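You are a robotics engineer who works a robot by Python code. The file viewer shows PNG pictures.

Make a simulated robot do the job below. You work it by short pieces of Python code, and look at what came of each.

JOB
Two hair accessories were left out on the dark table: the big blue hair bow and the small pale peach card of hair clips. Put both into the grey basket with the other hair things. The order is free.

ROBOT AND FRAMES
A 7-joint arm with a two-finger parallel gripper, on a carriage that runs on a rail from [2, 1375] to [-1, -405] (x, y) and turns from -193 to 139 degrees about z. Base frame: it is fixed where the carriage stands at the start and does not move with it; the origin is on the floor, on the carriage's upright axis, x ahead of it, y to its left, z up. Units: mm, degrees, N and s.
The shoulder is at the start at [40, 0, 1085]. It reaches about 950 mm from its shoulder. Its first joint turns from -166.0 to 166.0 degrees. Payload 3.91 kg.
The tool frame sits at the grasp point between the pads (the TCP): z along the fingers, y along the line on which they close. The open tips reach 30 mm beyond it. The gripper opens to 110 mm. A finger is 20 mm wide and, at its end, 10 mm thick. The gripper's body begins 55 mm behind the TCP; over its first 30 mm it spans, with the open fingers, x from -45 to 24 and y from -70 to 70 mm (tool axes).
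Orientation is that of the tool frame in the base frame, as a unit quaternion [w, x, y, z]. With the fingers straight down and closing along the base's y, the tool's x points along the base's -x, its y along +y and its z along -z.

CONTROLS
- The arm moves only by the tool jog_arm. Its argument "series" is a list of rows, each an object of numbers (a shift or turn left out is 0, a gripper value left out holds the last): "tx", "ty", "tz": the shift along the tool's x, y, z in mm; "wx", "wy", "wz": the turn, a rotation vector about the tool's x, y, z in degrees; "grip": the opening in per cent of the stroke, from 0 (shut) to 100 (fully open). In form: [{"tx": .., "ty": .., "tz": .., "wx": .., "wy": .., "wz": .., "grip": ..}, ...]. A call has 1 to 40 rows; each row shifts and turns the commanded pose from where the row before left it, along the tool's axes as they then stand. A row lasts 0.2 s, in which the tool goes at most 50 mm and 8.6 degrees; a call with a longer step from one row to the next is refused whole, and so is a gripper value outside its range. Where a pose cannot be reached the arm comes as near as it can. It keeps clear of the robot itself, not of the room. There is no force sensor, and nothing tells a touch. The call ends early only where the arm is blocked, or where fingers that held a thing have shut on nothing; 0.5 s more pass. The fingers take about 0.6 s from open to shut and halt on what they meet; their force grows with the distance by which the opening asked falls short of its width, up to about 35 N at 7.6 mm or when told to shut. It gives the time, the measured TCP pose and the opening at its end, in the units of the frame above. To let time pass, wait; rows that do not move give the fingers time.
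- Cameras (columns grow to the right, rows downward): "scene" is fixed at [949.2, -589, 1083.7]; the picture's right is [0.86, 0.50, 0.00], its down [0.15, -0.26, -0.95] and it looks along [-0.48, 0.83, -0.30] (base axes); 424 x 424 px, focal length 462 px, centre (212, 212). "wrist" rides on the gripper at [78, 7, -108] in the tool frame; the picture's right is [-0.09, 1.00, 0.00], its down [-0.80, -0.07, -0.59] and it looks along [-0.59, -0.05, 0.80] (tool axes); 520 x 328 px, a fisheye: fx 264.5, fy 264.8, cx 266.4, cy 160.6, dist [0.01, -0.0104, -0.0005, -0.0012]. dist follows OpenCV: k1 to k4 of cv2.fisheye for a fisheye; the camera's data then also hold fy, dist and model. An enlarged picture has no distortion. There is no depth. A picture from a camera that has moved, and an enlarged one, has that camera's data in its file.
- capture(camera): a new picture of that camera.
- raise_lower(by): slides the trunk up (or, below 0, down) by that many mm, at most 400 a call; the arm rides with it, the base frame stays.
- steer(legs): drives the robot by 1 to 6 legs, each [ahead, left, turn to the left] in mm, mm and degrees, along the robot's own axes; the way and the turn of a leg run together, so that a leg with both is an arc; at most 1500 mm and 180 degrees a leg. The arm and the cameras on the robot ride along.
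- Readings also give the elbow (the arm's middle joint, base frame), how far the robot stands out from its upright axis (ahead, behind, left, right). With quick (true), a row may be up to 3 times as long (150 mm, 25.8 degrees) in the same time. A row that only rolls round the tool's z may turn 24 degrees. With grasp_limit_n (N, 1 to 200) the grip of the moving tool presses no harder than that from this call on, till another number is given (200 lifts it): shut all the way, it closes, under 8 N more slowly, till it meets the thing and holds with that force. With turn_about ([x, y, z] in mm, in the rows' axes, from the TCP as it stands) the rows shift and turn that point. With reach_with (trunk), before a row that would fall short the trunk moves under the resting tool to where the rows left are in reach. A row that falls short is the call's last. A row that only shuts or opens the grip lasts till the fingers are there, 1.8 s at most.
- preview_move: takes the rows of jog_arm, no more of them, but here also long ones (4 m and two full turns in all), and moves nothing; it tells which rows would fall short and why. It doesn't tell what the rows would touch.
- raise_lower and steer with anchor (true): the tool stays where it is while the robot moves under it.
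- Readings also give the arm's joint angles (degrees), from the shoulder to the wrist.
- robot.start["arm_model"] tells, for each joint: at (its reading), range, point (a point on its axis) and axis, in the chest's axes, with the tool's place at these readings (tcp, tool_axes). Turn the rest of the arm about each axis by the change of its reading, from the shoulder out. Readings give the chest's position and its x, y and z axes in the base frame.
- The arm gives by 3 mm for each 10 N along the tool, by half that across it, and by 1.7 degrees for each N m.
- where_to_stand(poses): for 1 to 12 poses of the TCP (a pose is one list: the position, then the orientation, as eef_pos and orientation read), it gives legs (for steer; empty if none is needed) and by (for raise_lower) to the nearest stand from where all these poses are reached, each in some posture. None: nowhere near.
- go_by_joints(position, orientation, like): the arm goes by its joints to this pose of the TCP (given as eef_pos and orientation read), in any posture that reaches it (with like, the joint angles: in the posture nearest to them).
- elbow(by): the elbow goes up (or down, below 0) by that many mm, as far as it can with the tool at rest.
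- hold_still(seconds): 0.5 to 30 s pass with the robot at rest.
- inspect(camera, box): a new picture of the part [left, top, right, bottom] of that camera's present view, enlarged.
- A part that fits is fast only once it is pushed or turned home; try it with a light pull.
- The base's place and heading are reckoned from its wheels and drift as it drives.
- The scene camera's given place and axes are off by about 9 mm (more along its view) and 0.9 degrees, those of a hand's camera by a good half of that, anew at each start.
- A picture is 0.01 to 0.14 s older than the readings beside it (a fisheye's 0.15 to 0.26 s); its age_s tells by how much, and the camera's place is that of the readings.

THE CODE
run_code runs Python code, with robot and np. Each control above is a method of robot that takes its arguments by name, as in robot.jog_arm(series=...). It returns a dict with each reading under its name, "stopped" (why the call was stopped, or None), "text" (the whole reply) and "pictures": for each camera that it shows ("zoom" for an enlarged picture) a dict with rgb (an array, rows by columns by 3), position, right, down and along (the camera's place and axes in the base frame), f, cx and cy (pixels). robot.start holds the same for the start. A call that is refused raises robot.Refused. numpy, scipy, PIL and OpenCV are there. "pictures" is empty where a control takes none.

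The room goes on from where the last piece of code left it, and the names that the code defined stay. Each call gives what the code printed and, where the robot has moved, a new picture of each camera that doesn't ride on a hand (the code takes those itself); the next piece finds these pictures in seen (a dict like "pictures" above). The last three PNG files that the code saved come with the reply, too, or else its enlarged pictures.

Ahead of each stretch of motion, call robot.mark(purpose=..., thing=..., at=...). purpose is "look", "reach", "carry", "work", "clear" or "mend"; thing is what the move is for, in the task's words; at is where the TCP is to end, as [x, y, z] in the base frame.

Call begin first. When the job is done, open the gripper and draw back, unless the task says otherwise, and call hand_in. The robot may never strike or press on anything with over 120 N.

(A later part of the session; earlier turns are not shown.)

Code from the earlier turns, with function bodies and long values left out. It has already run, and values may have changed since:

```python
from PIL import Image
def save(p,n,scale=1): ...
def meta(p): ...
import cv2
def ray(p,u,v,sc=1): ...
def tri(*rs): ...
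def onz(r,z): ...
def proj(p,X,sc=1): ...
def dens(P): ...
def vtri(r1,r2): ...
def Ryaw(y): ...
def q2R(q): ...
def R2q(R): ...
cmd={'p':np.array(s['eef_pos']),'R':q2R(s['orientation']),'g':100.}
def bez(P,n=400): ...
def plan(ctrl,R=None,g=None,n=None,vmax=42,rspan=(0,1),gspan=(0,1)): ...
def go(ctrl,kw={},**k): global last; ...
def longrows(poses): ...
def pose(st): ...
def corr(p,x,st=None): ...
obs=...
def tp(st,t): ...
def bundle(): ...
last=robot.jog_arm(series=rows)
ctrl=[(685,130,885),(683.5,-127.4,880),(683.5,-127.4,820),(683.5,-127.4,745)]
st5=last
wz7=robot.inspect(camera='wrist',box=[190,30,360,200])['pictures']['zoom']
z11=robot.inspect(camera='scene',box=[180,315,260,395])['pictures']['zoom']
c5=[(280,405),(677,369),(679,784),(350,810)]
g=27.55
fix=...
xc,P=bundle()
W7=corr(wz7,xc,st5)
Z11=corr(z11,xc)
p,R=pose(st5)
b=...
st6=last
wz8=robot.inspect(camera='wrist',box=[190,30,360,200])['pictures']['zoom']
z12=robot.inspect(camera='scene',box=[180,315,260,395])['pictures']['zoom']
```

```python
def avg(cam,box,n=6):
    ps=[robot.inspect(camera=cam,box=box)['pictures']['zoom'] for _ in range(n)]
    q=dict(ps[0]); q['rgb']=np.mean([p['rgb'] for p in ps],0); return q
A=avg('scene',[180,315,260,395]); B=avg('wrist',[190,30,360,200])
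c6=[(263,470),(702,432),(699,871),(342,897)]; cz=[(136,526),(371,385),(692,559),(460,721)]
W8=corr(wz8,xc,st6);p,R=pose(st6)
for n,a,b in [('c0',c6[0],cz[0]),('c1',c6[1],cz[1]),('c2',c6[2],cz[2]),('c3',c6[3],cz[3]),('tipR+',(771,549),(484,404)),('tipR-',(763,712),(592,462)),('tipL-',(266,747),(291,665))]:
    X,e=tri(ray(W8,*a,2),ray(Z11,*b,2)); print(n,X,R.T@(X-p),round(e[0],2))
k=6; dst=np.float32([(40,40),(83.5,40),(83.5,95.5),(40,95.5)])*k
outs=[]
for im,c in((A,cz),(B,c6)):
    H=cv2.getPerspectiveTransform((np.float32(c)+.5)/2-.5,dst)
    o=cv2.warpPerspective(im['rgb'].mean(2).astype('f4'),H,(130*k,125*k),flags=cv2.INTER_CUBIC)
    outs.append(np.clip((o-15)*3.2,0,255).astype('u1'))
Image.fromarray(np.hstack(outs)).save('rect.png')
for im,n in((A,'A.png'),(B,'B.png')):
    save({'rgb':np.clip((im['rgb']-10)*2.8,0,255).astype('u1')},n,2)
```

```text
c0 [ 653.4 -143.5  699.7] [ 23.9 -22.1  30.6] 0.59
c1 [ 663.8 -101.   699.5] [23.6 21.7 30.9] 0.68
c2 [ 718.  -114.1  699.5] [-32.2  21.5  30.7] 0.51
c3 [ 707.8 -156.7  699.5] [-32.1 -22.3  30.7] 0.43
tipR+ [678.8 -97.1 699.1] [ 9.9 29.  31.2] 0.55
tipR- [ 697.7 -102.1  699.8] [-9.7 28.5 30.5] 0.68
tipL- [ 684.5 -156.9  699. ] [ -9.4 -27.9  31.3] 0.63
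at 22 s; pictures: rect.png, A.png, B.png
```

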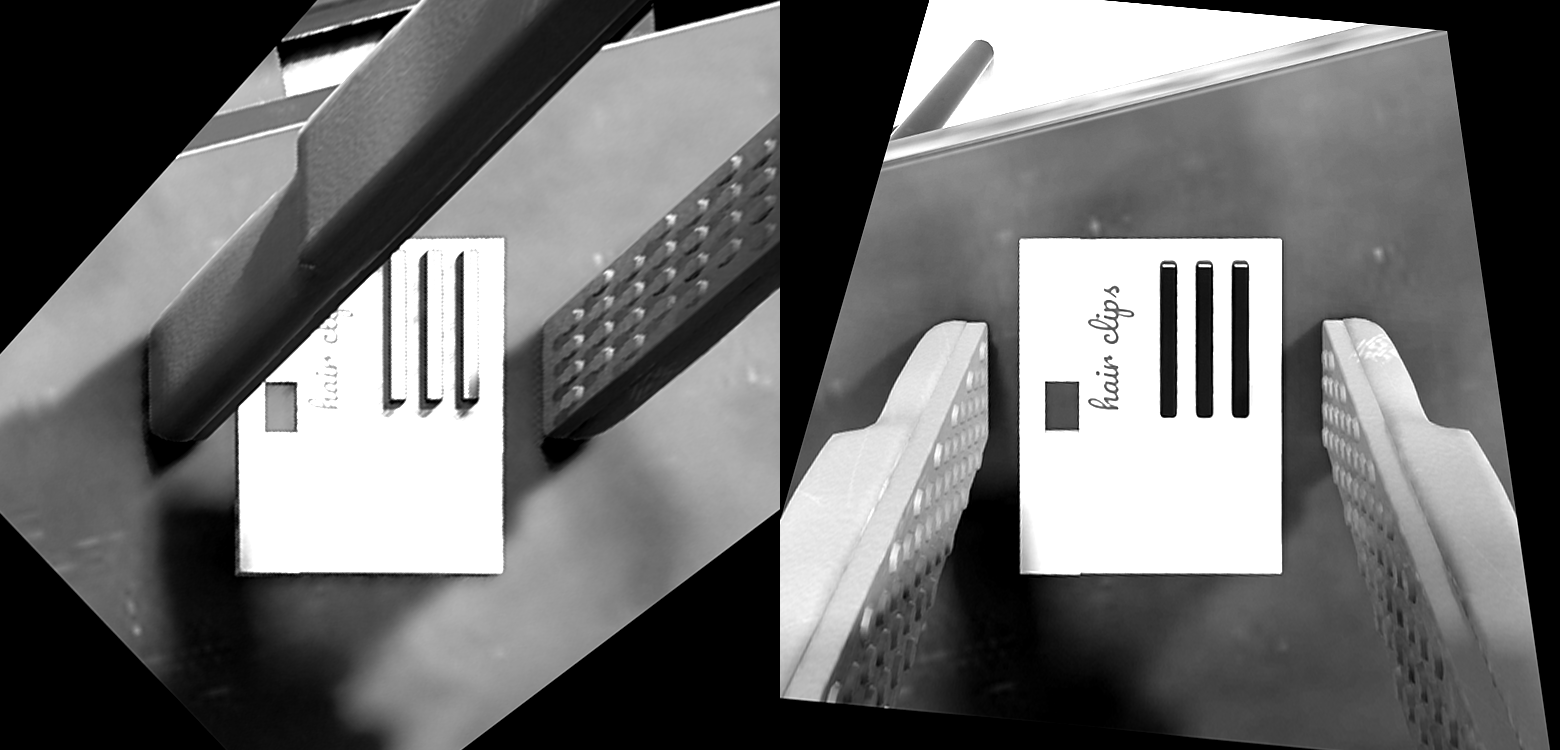

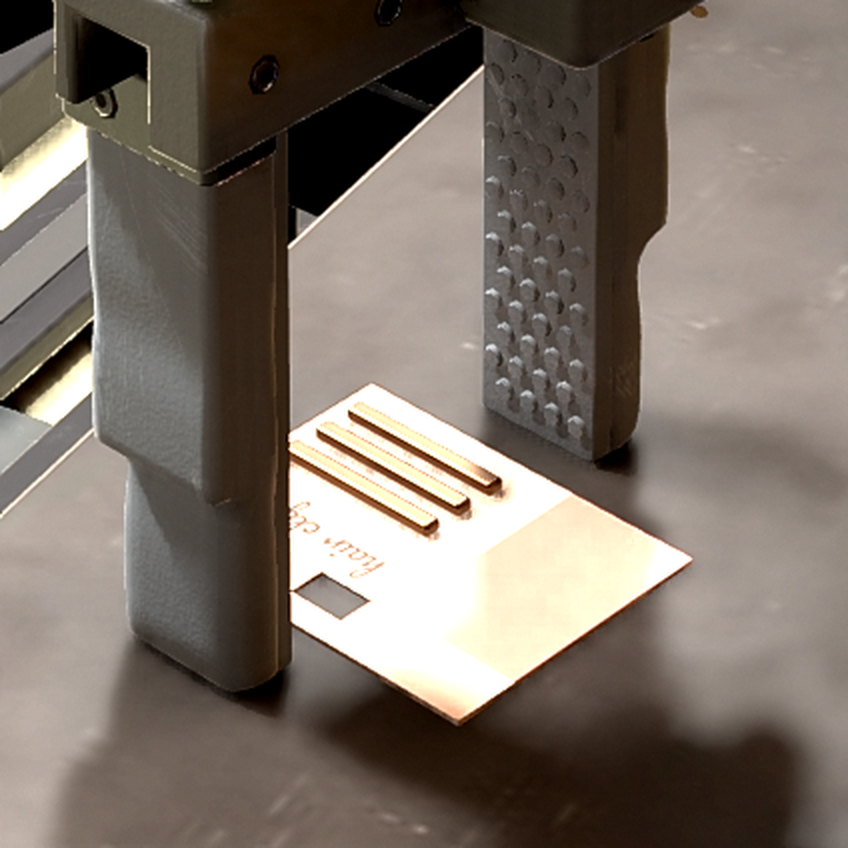

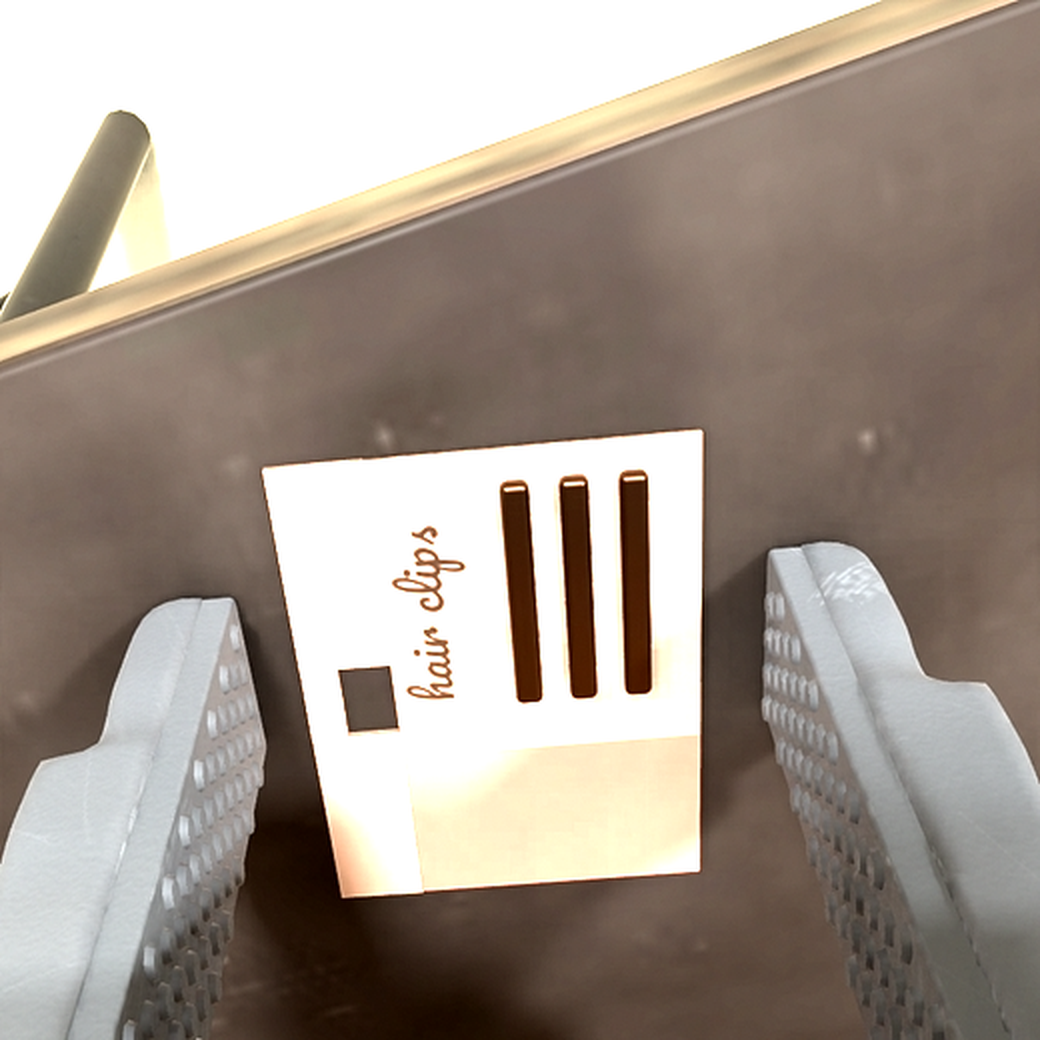

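```python
robot.mark(purpose='reach',thing='peach card of hair clips',at=[682,-128,730])
last=robot.jog_arm(series=[{'grip':34}],grasp_limit_n=12); cmd['g']=34; print(last['stopped'],last['eef_pos'],last['orientation'],last['finger_gap'])
wz9=robot.inspect(camera='wrist',box=[190,30,360,200])['pictures']['zoom']; save(wz9,'wz9.png',2)
z13=robot.inspect(camera='scene',box=[180,315,260,395])['pictures']['zoom']; save(z13,'z13.png',2)
```

```text
None [682.1, -127.8, 730.3] [-0.001, 0.116, 0.993, 0.0] 43.6
at 23 s; pictures: scene, wz9.png, z13.png
```

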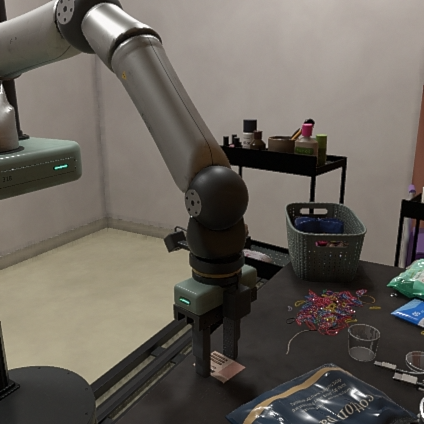

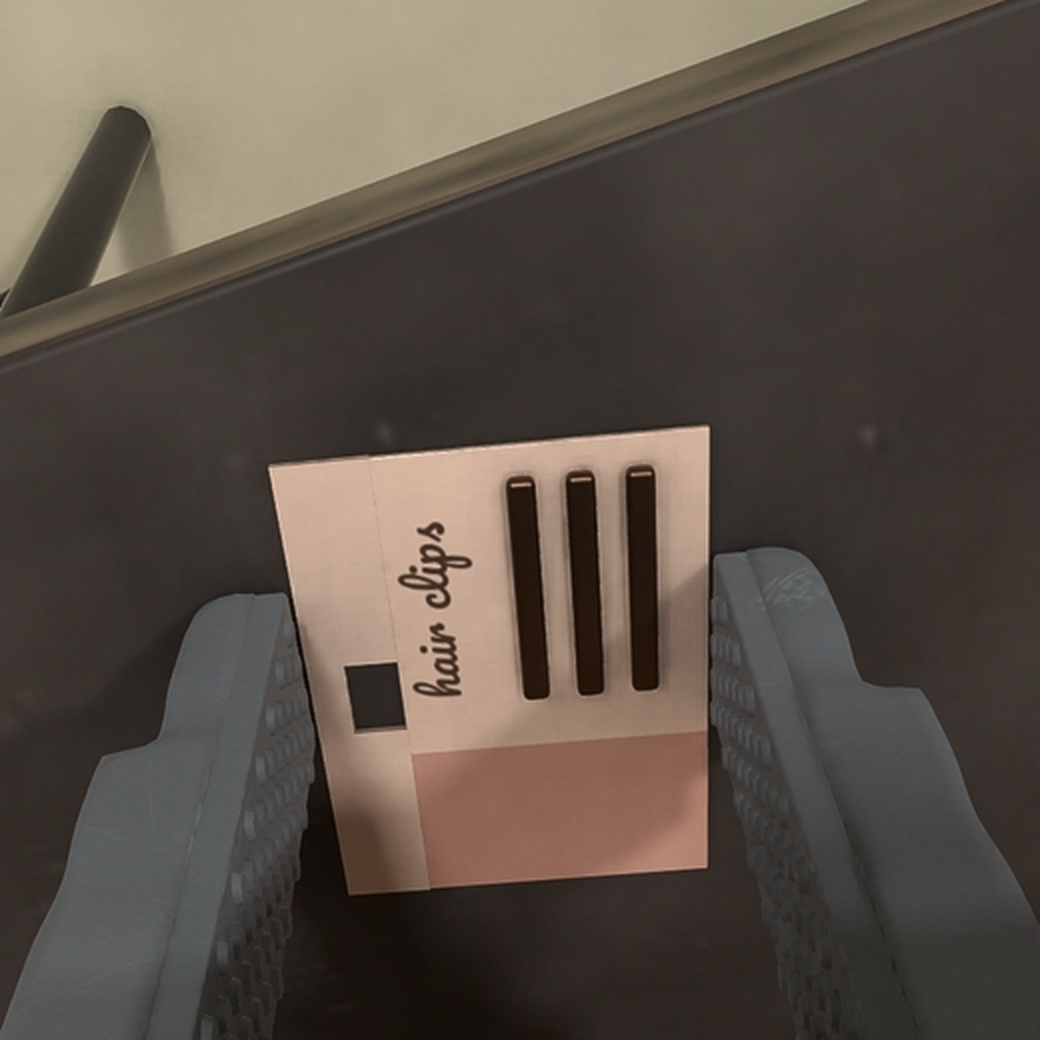

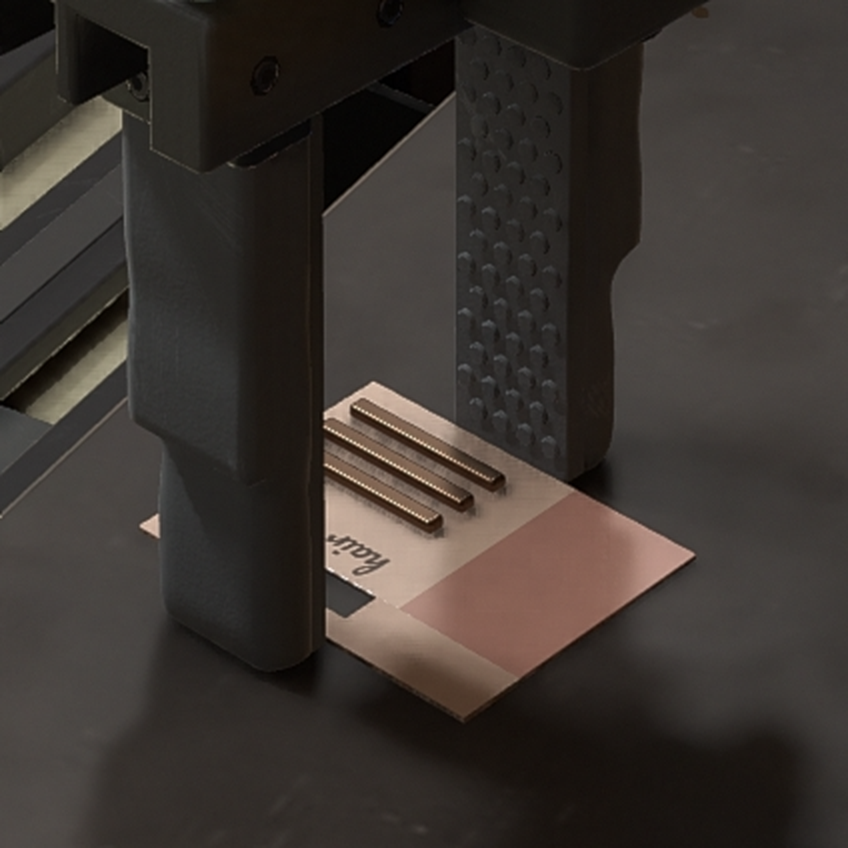

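```python
robot.mark(purpose='carry',thing='peach card of hair clips',at=[714,240,805])
go([(683.5,-128,750),(684,-122,772)],n=5)
save(robot.inspect(camera='wrist',box=[190,30,360,200])['pictures']['zoom'],'wz10.png',2)
save(robot.inspect(camera='scene',box=[175,295,275,395])['pictures']['zoom'],'z14.png',2)
```

```text
5 rows; stopped: None cmd [ 684. -122.  772.] meas [681.6, -122.2, 772.6] [-0.001, 0.116, 0.993, 0.0] gap 43.6 [3.3, 68.1, -13.9, 66.0, 17.5, 47.8, -7.2]
at 24 s; pictures: scene, wz10.png, z14.png
```

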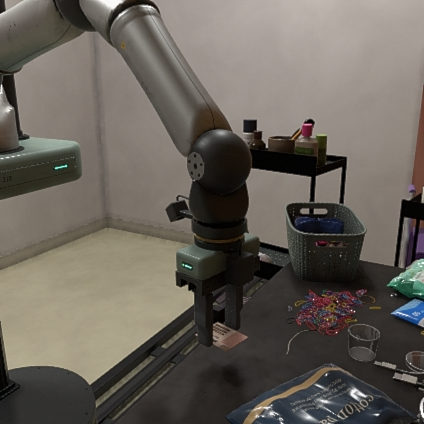

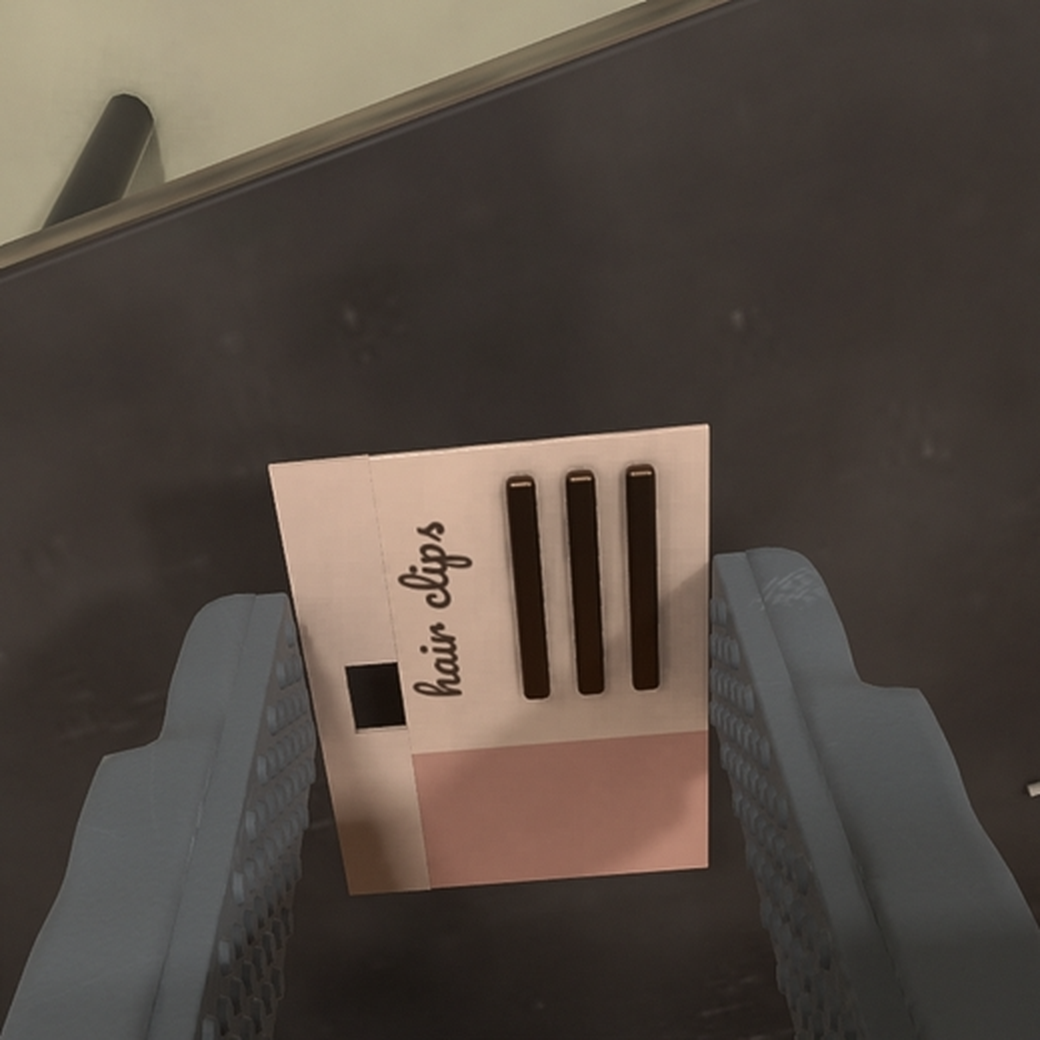

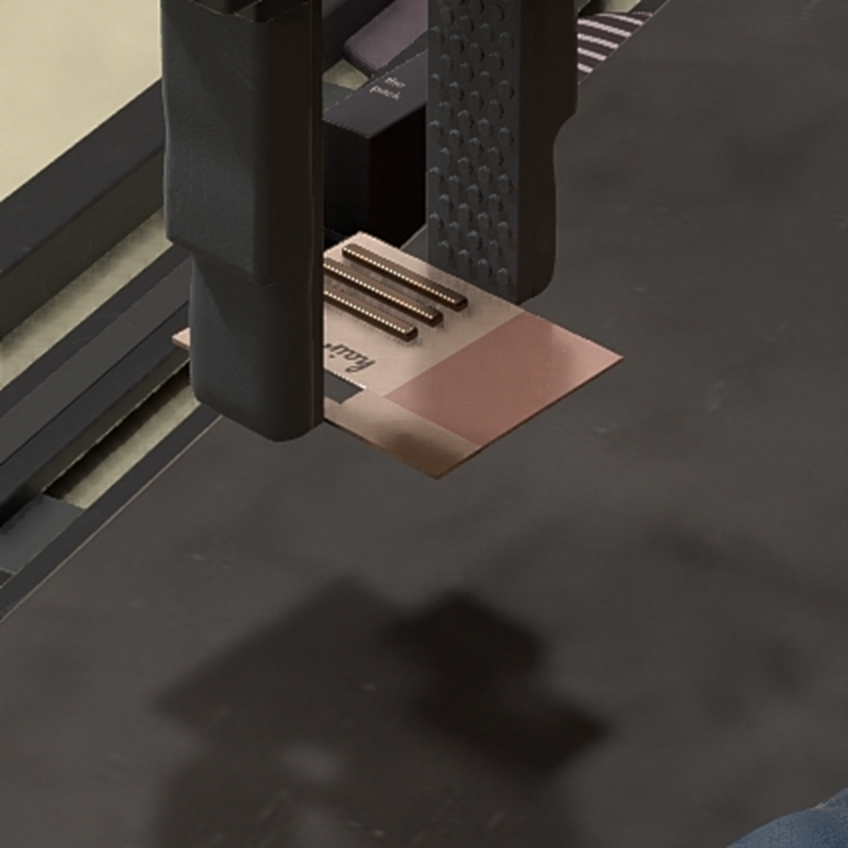

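```python
ctrl=[(686,-105,860),(700,60,885),(712,240,890),(712,240,838)]
b=bez([cmd['p']]+ctrl); print('lowest near rim',b[(b[:,1]>100)&(b[:,1]<232)][:,2].min())
robot.mark(purpose='carry',thing='peach card of hair clips',at=[712,240,804])
go(ctrl,R=Ryaw(27.3),vmax=32,rspan=(0,0.9))
st7=last
wz11=robot.inspect(camera='wrist',box=[130,0,450,230])['pictures']['zoom']; save(wz11,'wz11.png',2)
save(robot.inspect(camera='scene',box=[265,170,385,290])['pictures']['zoom'],'z15.png',2)
```

```text
lowest near rim 854.0862178134769
20 rows; stopped: stopped in row 9: the held thing left the tool; the commanded pose is now the measured one cmd [712. 240. 838.] meas [692.5, 2.1, 860.8] [-0.001, -0.035, 0.999, 0.001] gap 37.8 [-6.2, 59.0, -11.2, 68.6, 12.0, 53.7, -10.8]
at 27 s; pictures: scene, wz11.png, z15.png
```

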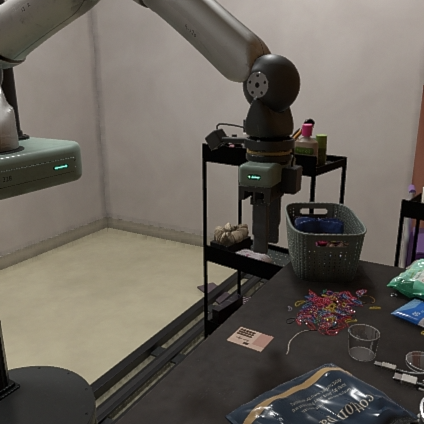

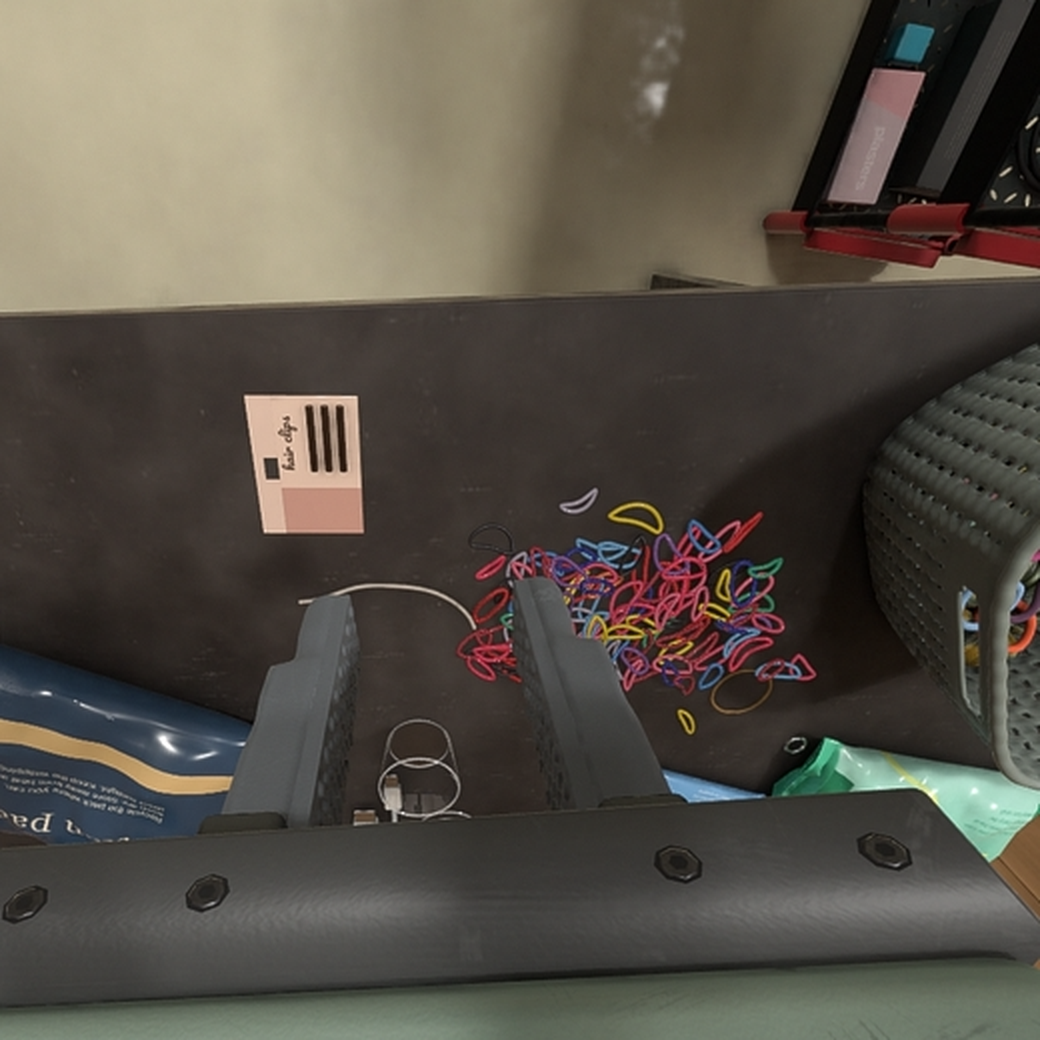

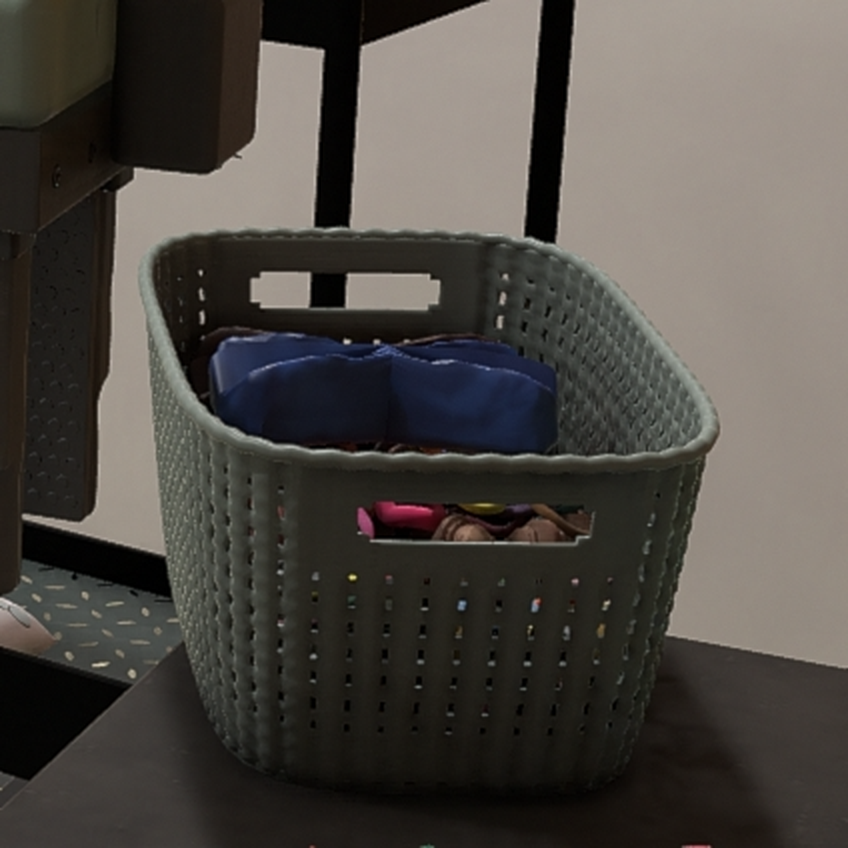

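```python
p,R=pose(st7); cmd.update(p=p,R=R,g=34)
print(last['text'])
wz12=robot.inspect(camera='wrist',box=[170,35,280,145])['pictures']['zoom']; save(wz12,'wz12.png',2)
z16=robot.inspect(camera='scene',box=[205,295,285,375])['pictures']['zoom']; save(z16,'z16.png',2)
for a in [(0,376),(520,183),(1035,3)]: print('edge',onz(ray(W8,*a,2),698.8))
for a in [(0,516),(290,246),(480,68)]: print('edge scene',onz(ray(Z11,*a,2),698.8))
```

```text
time: 26.5
eef_pos: [692.5, 2.1, 860.8]
orientation: [-0.001, -0.035, 0.999, 0.001]
finger_gap: 37.8
joint angles: [-6.2, 59.0, -11.2, 68.6, 12.0, 53.7, -10.8]
elbow: [384.4, 31.0, 1251.1]
joints allow a turn about the tool's z of: [210.0, -190.0]
trunk travel left (down, up): [-530.0, 60.0]
robot x, y, heading: [0.2, 0.6, -0.3]
stands out: [743.0, 209.0, 1585.0, 615.0]
chest position: [-0.5, 0.2, 1084.5]
chest axes: [[1.0, -0.0001, -0.0001], [0.0001, 1.0, 0.0002], [0.0001, -0.0002, 1.0]]
stopped in row 9: the held thing left the tool; the commanded pose is now the measured one
edge [ 637.  -163.7  698.8]
edge [ 636.7 -110.7  698.8]
edge [637.2 -65.5 698.8]
edge scene [ 635.8 -149.7  698.8]
edge scene [636.3 -77.3 698.8]
edge scene [636.5 -21.6 698.8]
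at 27 s; pictures: wz12.png, z16.png
```

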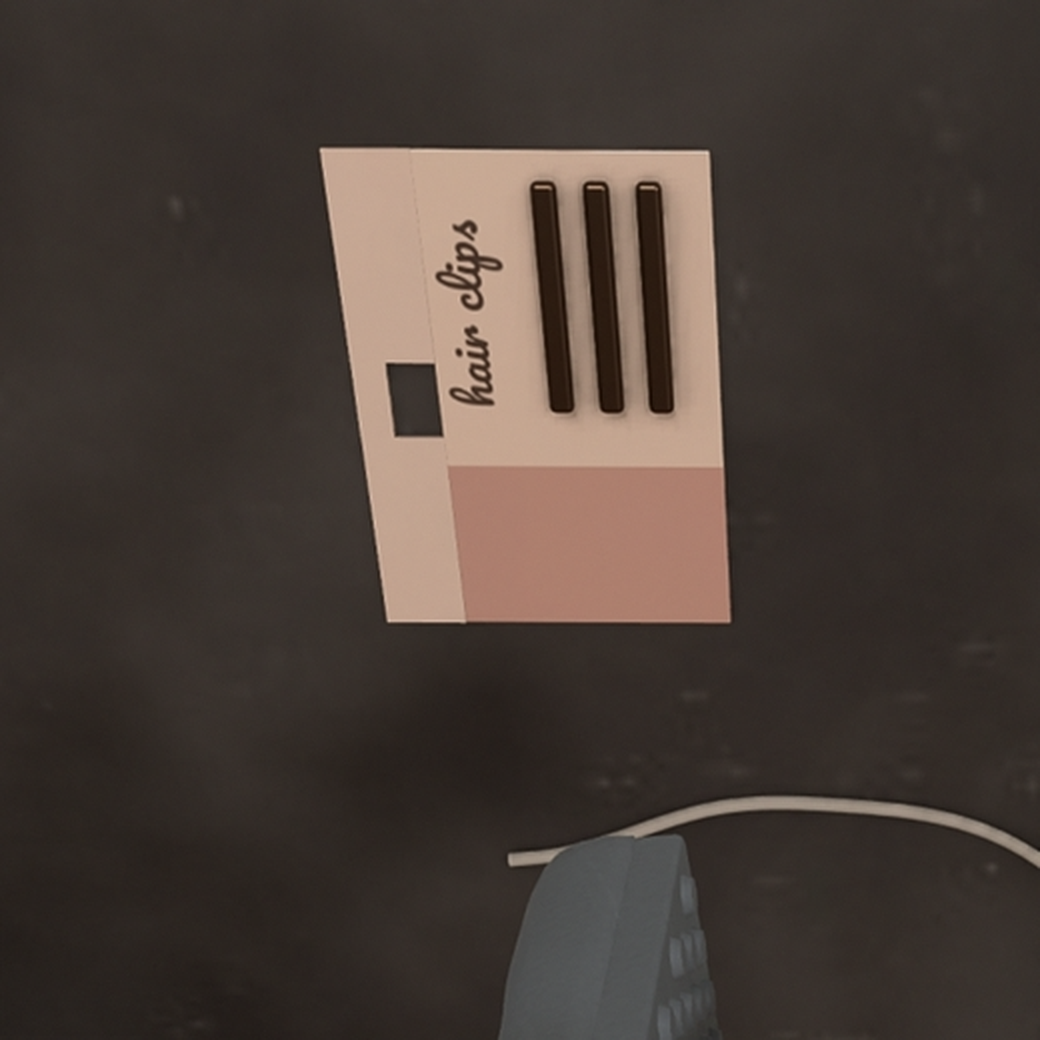

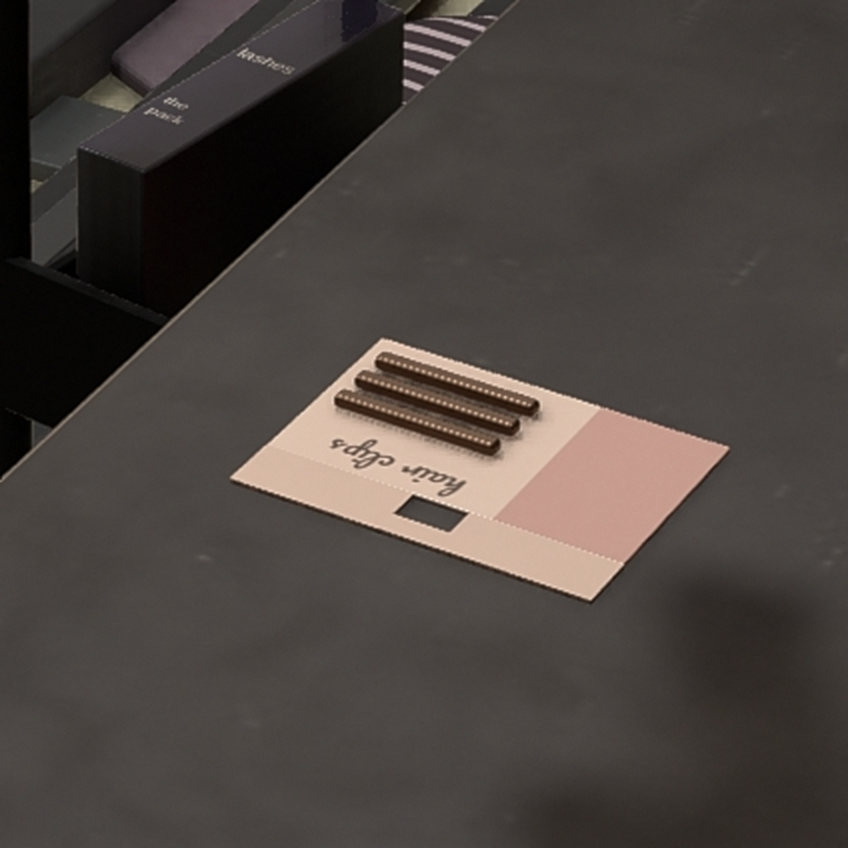

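```python
W=corr(wz12,xc,st7);Z=corr(z16,xc)
D=[]
for a,b in zip([(320,149),(709,152),(731,622),(387,622)],[(230,479),(381,338),(729,447),(591,600)]):
    X,e=tri(ray(W,*a,2),ray(Z,*b,2)); D.append(X); print(X,e)
D=np.array(D); ax=(D[2]+D[3]-D[0]-D[1])/2; yawc=np.degrees(np.arctan2(ax[1],ax[0])); print(D.mean(0),(D[0]+D[1])/2,yawc,np.linalg.norm(ax))
```

```text
[664.2 -69.2 699.7] [0.5297386375992477, 0.5297386375992902]
[665.8 -25.3 699.5] [0.44365605315818435, 0.443656053158568]
[721.6 -27.1 699.4] [0.5220504934987464, 0.5220504934989846]
[720.2 -71.1 699.7] [0.6052113219947266, 0.6052113219944483]
[692.9 -48.2 699.5] [665.  -47.2 699.6] -1.9338207312690954 55.91146894963601
at 27 s; pictures: none, as the robot has not moved
```

```python
robot.mark(purpose='mend',thing='peach card of hair clips',at=[668.5,-47.3,730])
rows,end=plan([(669.5,-47.3,810),(669.5,-47.3,780),(669.5,-47.3,733)],R=Ryaw(-1.9),g=50,n=7,rspan=(0,0.7),gspan=(0,0.4))
rows+=[{'tz':3.2},{'tz':2.2}]; end['p']=end['p']-[0,0,5.4]
last=robot.jog_arm(series=rows); cmd.update(end); print(last['stopped'],cmd['p'],last['eef_pos'],last['orientation'],last['finger_gap'])
st8=last
wz13=robot.inspect(camera='wrist',box=[190,50,360,220])['pictures']['zoom']; save(wz13,'wz13.png',2)
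z17=robot.inspect(camera='scene',box=[200,290,280,370])['pictures']['zoom']; save(z17,'z17.png',2)
```

```text
None [669.5 -47.3 727.6] [670.0, -47.9, 730.2] [-0.001, 0.015, 1.0, 0.0] 54.4
at 29 s; pictures: scene, wz13.png, z17.png
```

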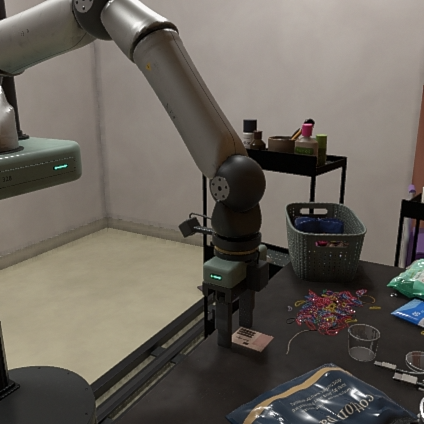

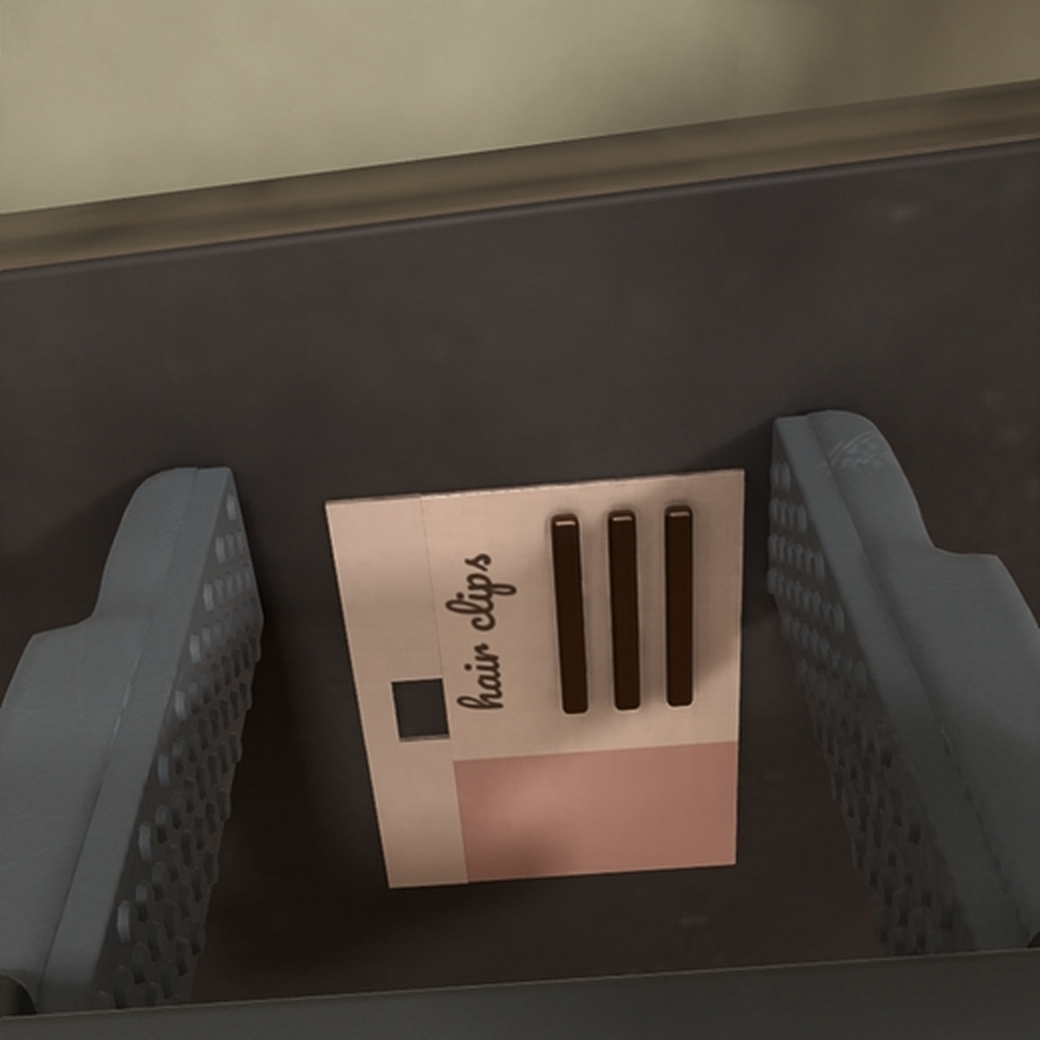

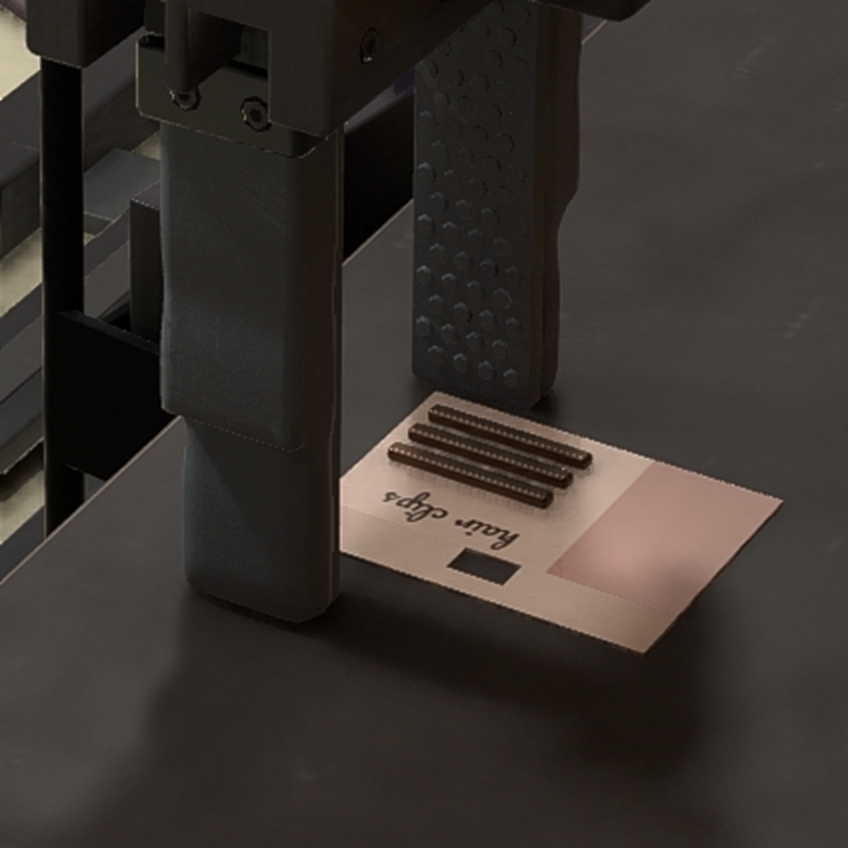

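```python
robot.mark(purpose='mend',thing='peach card of hair clips',at=[626,-47.5,730])
last=robot.jog_arm(series=[{'grip':34}],grasp_limit_n=10); cmd['g']=34; print(last['stopped'],last['eef_pos'],last['finger_gap'])
if last['finger_gap']>41:
    go([(660,-47.3,729.2),(640,-47.3,729.3),(626,-47.3,729.6)],R=Ryaw(0),n=6)
st9=last
wz14=robot.inspect(camera='wrist',box=[190,50,360,220])['pictures']['zoom']; save(wz14,'wz14.png',2)
z18=robot.inspect(camera='scene',box=[175,280,255,360])['pictures']['zoom']; save(z18,'z18.png',2)
```

```text
None [670.6, -47.8, 728.8] 43.4
6 rows; stopped: None cmd [626.  -47.3 729.6] meas [627.2, -48.2, 729.7] [0.003, 0.001, 1.0, -0.001] gap 43.2 [-1.1, 64.7, -8.6, 82.4, 13.9, 33.6, -14.0]
at 31 s; pictures: scene, wz14.png, z18.png
```

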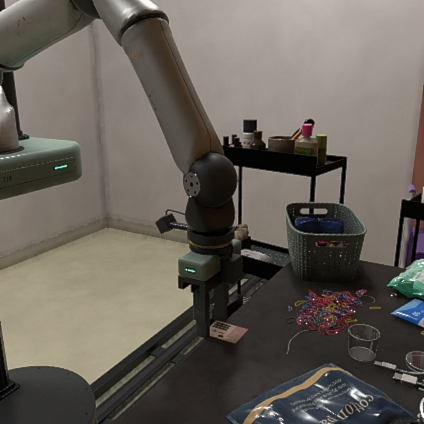

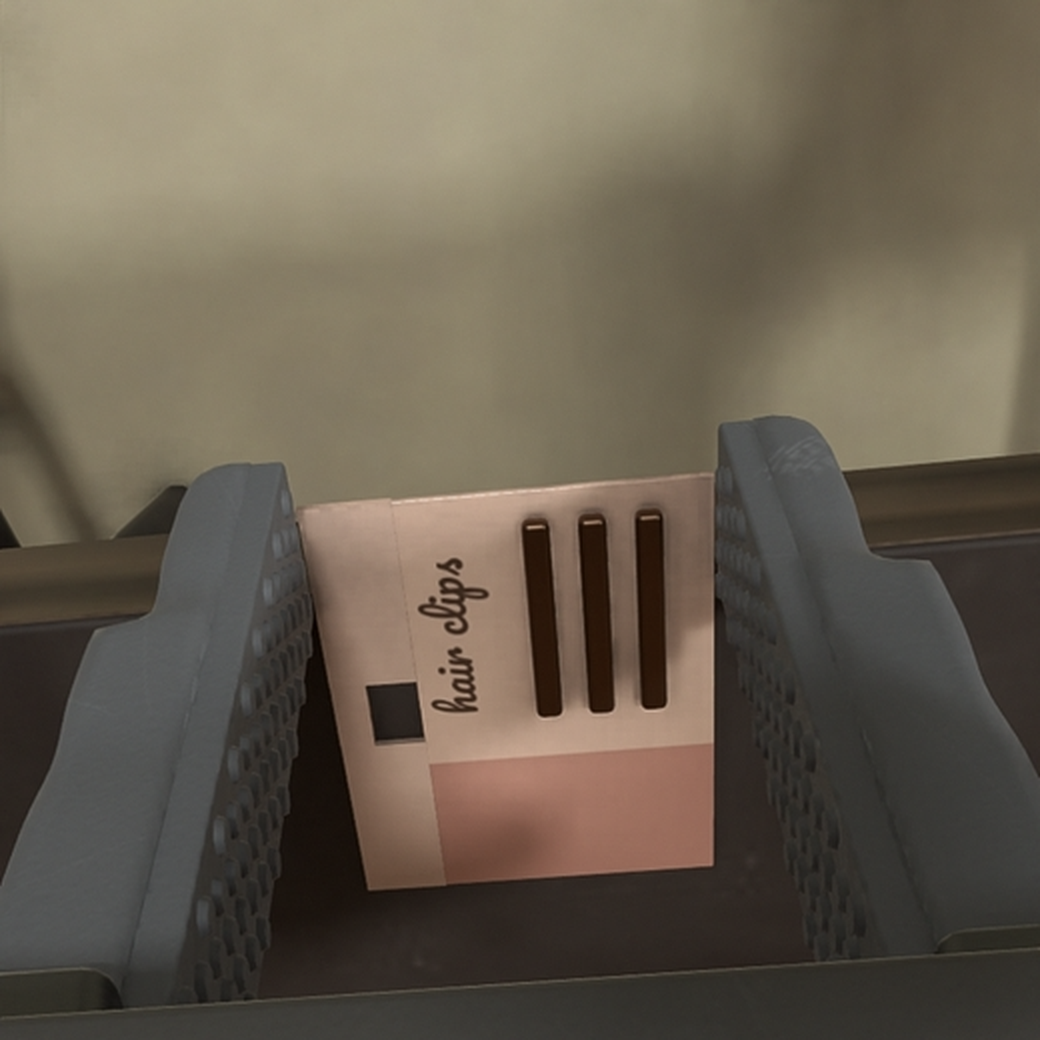

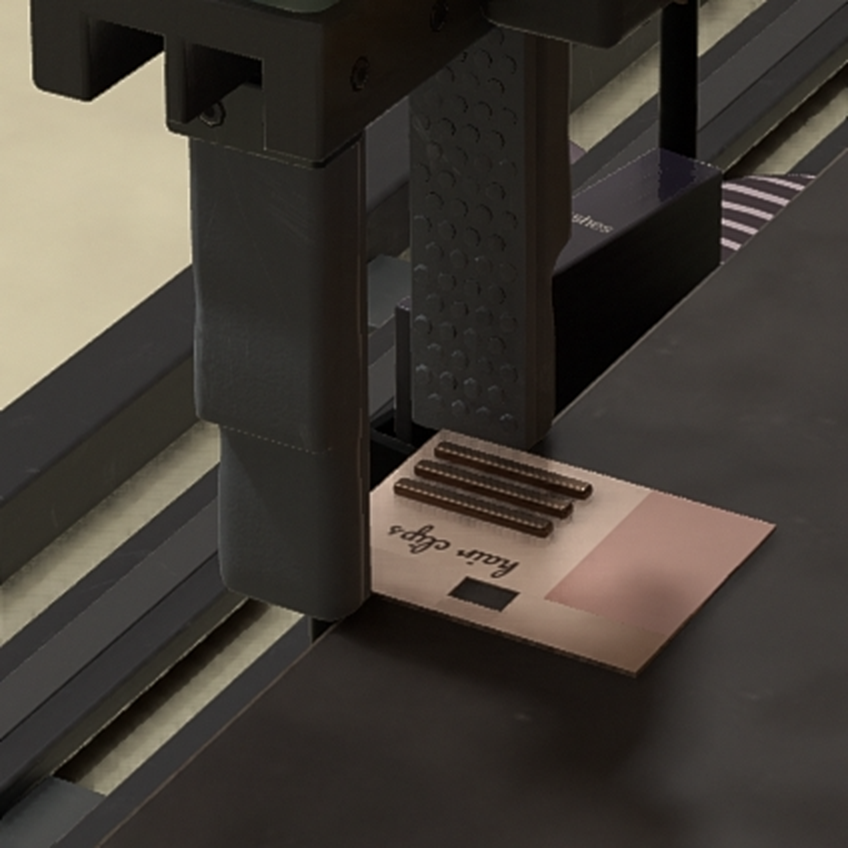

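```python
W=corr(wz14,xc,st9);Z=corr(z18,xc)
for n,a,b in [('c1',(714,474),(440,431)),('c2',(713,865),(775,523)),('c3',(368,890),(636,673)),('tipR+',(719,424),(412,421)),('tipR-',(718,590),(528,451)),('tipL-',(315,615),(371,598))]:
    X,e=tri(ray(W,*a,2),ray(Z,*b,2)); print(n,X,round(e[0],2))
for a in [(0,626),(150,613),(870,545),(1035,531)]: print('edge',onz(ray(W,*a,2),698.3))
for a in [(100,845),(330,630),(560,413),(845,148)]: print('edge scene',onz(ray(Z,*a,2),698.8))
```

```text
c1 [623.1 -26.6 698.8] 0.13
c2 [679.  -26.7 699.5] 0.45
c3 [679.  -70.8 699.4] 0.49
tipR+ [617.7 -25.9 698.5] 0.29
tipR- [637.7 -26.  699.1] 0.41
tipL- [636.8 -70.9 698.4] 0.33
edge [ 634.4 -106.7  698.3]
edge [634.4 -89.5 698.3]
edge [633.7  -9.8 698.3]
edge [633.7   7.7 698.3]
edge scene [ 636.1 -139.2  698.8]
edge scene [636.4 -81.  698.8]
edge scene [636.4 -12.9 698.8]
edge scene [637.1  87.3 698.8]
at 31 s; pictures: none, as the robot has not moved
```

```python
robot.mark(purpose='mend',thing='peach card of hair clips',at=[620.5,-48,719])
rows=[{'tx':2},{'tx':2},{'grip':47},{'tx':2},{'tz':5},{'tz':5.5}]
last=robot.jog_arm(series=rows); cmd['p']=cmd['p']+[-6,0,-10.5]; cmd['g']=47
print(last['stopped'],cmd['p'],last['eef_pos'],last['orientation'],last['finger_gap'])
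st10=last
wz15=robot.inspect(camera='wrist',box=[190,50,360,220])['pictures']['zoom']; save(wz15,'wz15.png',2)
z19=robot.inspect(camera='scene',box=[175,280,255,360])['pictures']['zoom']; save(z19,'z19.png',2)
```

```text
None [620.  -47.3 719.1] [621.2, -47.9, 718.8] [0.0, 0.001, 1.0, 0.0] 51.6
at 33 s; pictures: scene, wz15.png, z19.png
```

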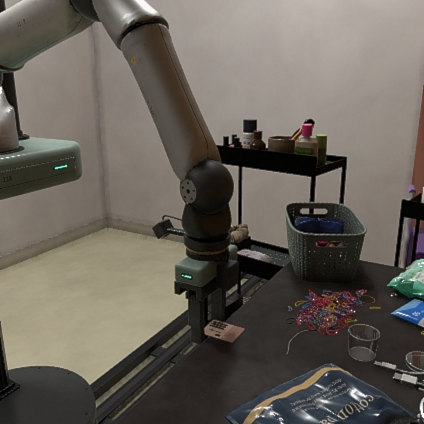

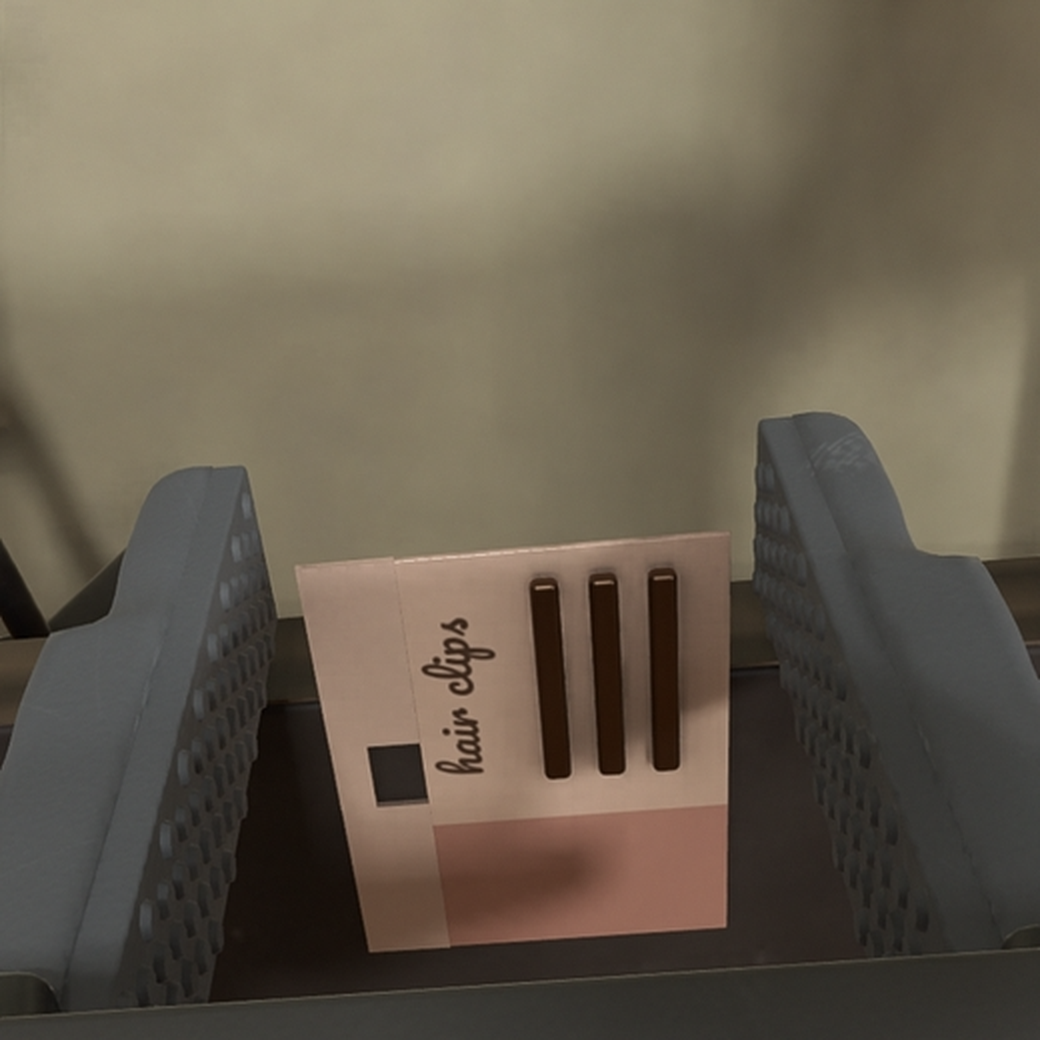

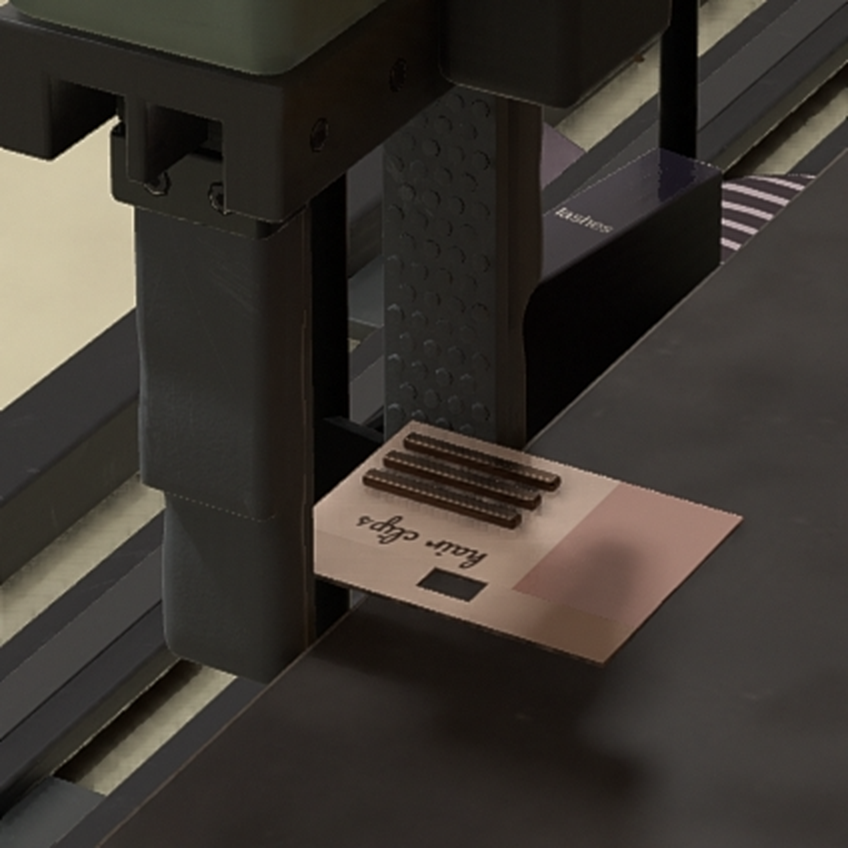

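```python
robot.mark(purpose='mend',thing='peach card of hair clips',at=[621,-48,719])
last=robot.jog_arm(series=[{'grip':34}],grasp_limit_n=12); cmd['g']=34; print(last['stopped'],last['eef_pos'],last['finger_gap'])
save(robot.inspect(camera='wrist',box=[190,50,360,220])['pictures']['zoom'],'wz16.png',2)
if last['finger_gap']>41:
    robot.mark(purpose='carry',thing='peach card of hair clips',at=[691,229,803])
    go([(620,-47.3,750),(620,-45,770),(650,-30,785)],n=6)
st11=last
wz17=robot.inspect(camera='wrist',box=[190,50,360,220])['pictures']['zoom']; save(wz17,'wz17.png',2)
z20=robot.inspect(camera='scene',box=[195,250,285,340])['pictures']['zoom']; save(z20,'z20.png',2)
```

```text
None [621.3, -47.9, 718.9] 43.3
6 rows; stopped: None cmd [650. -30. 785.] meas [651.1, -30.0, 784.0] [0.0, 0.001, 1.0, 0.0] gap 43.3 [-3.3, 61.1, -9.8, 79.0, 12.9, 41.0, -11.1]
at 36 s; pictures: scene, wz16.png, wz17.png, z20.png
```

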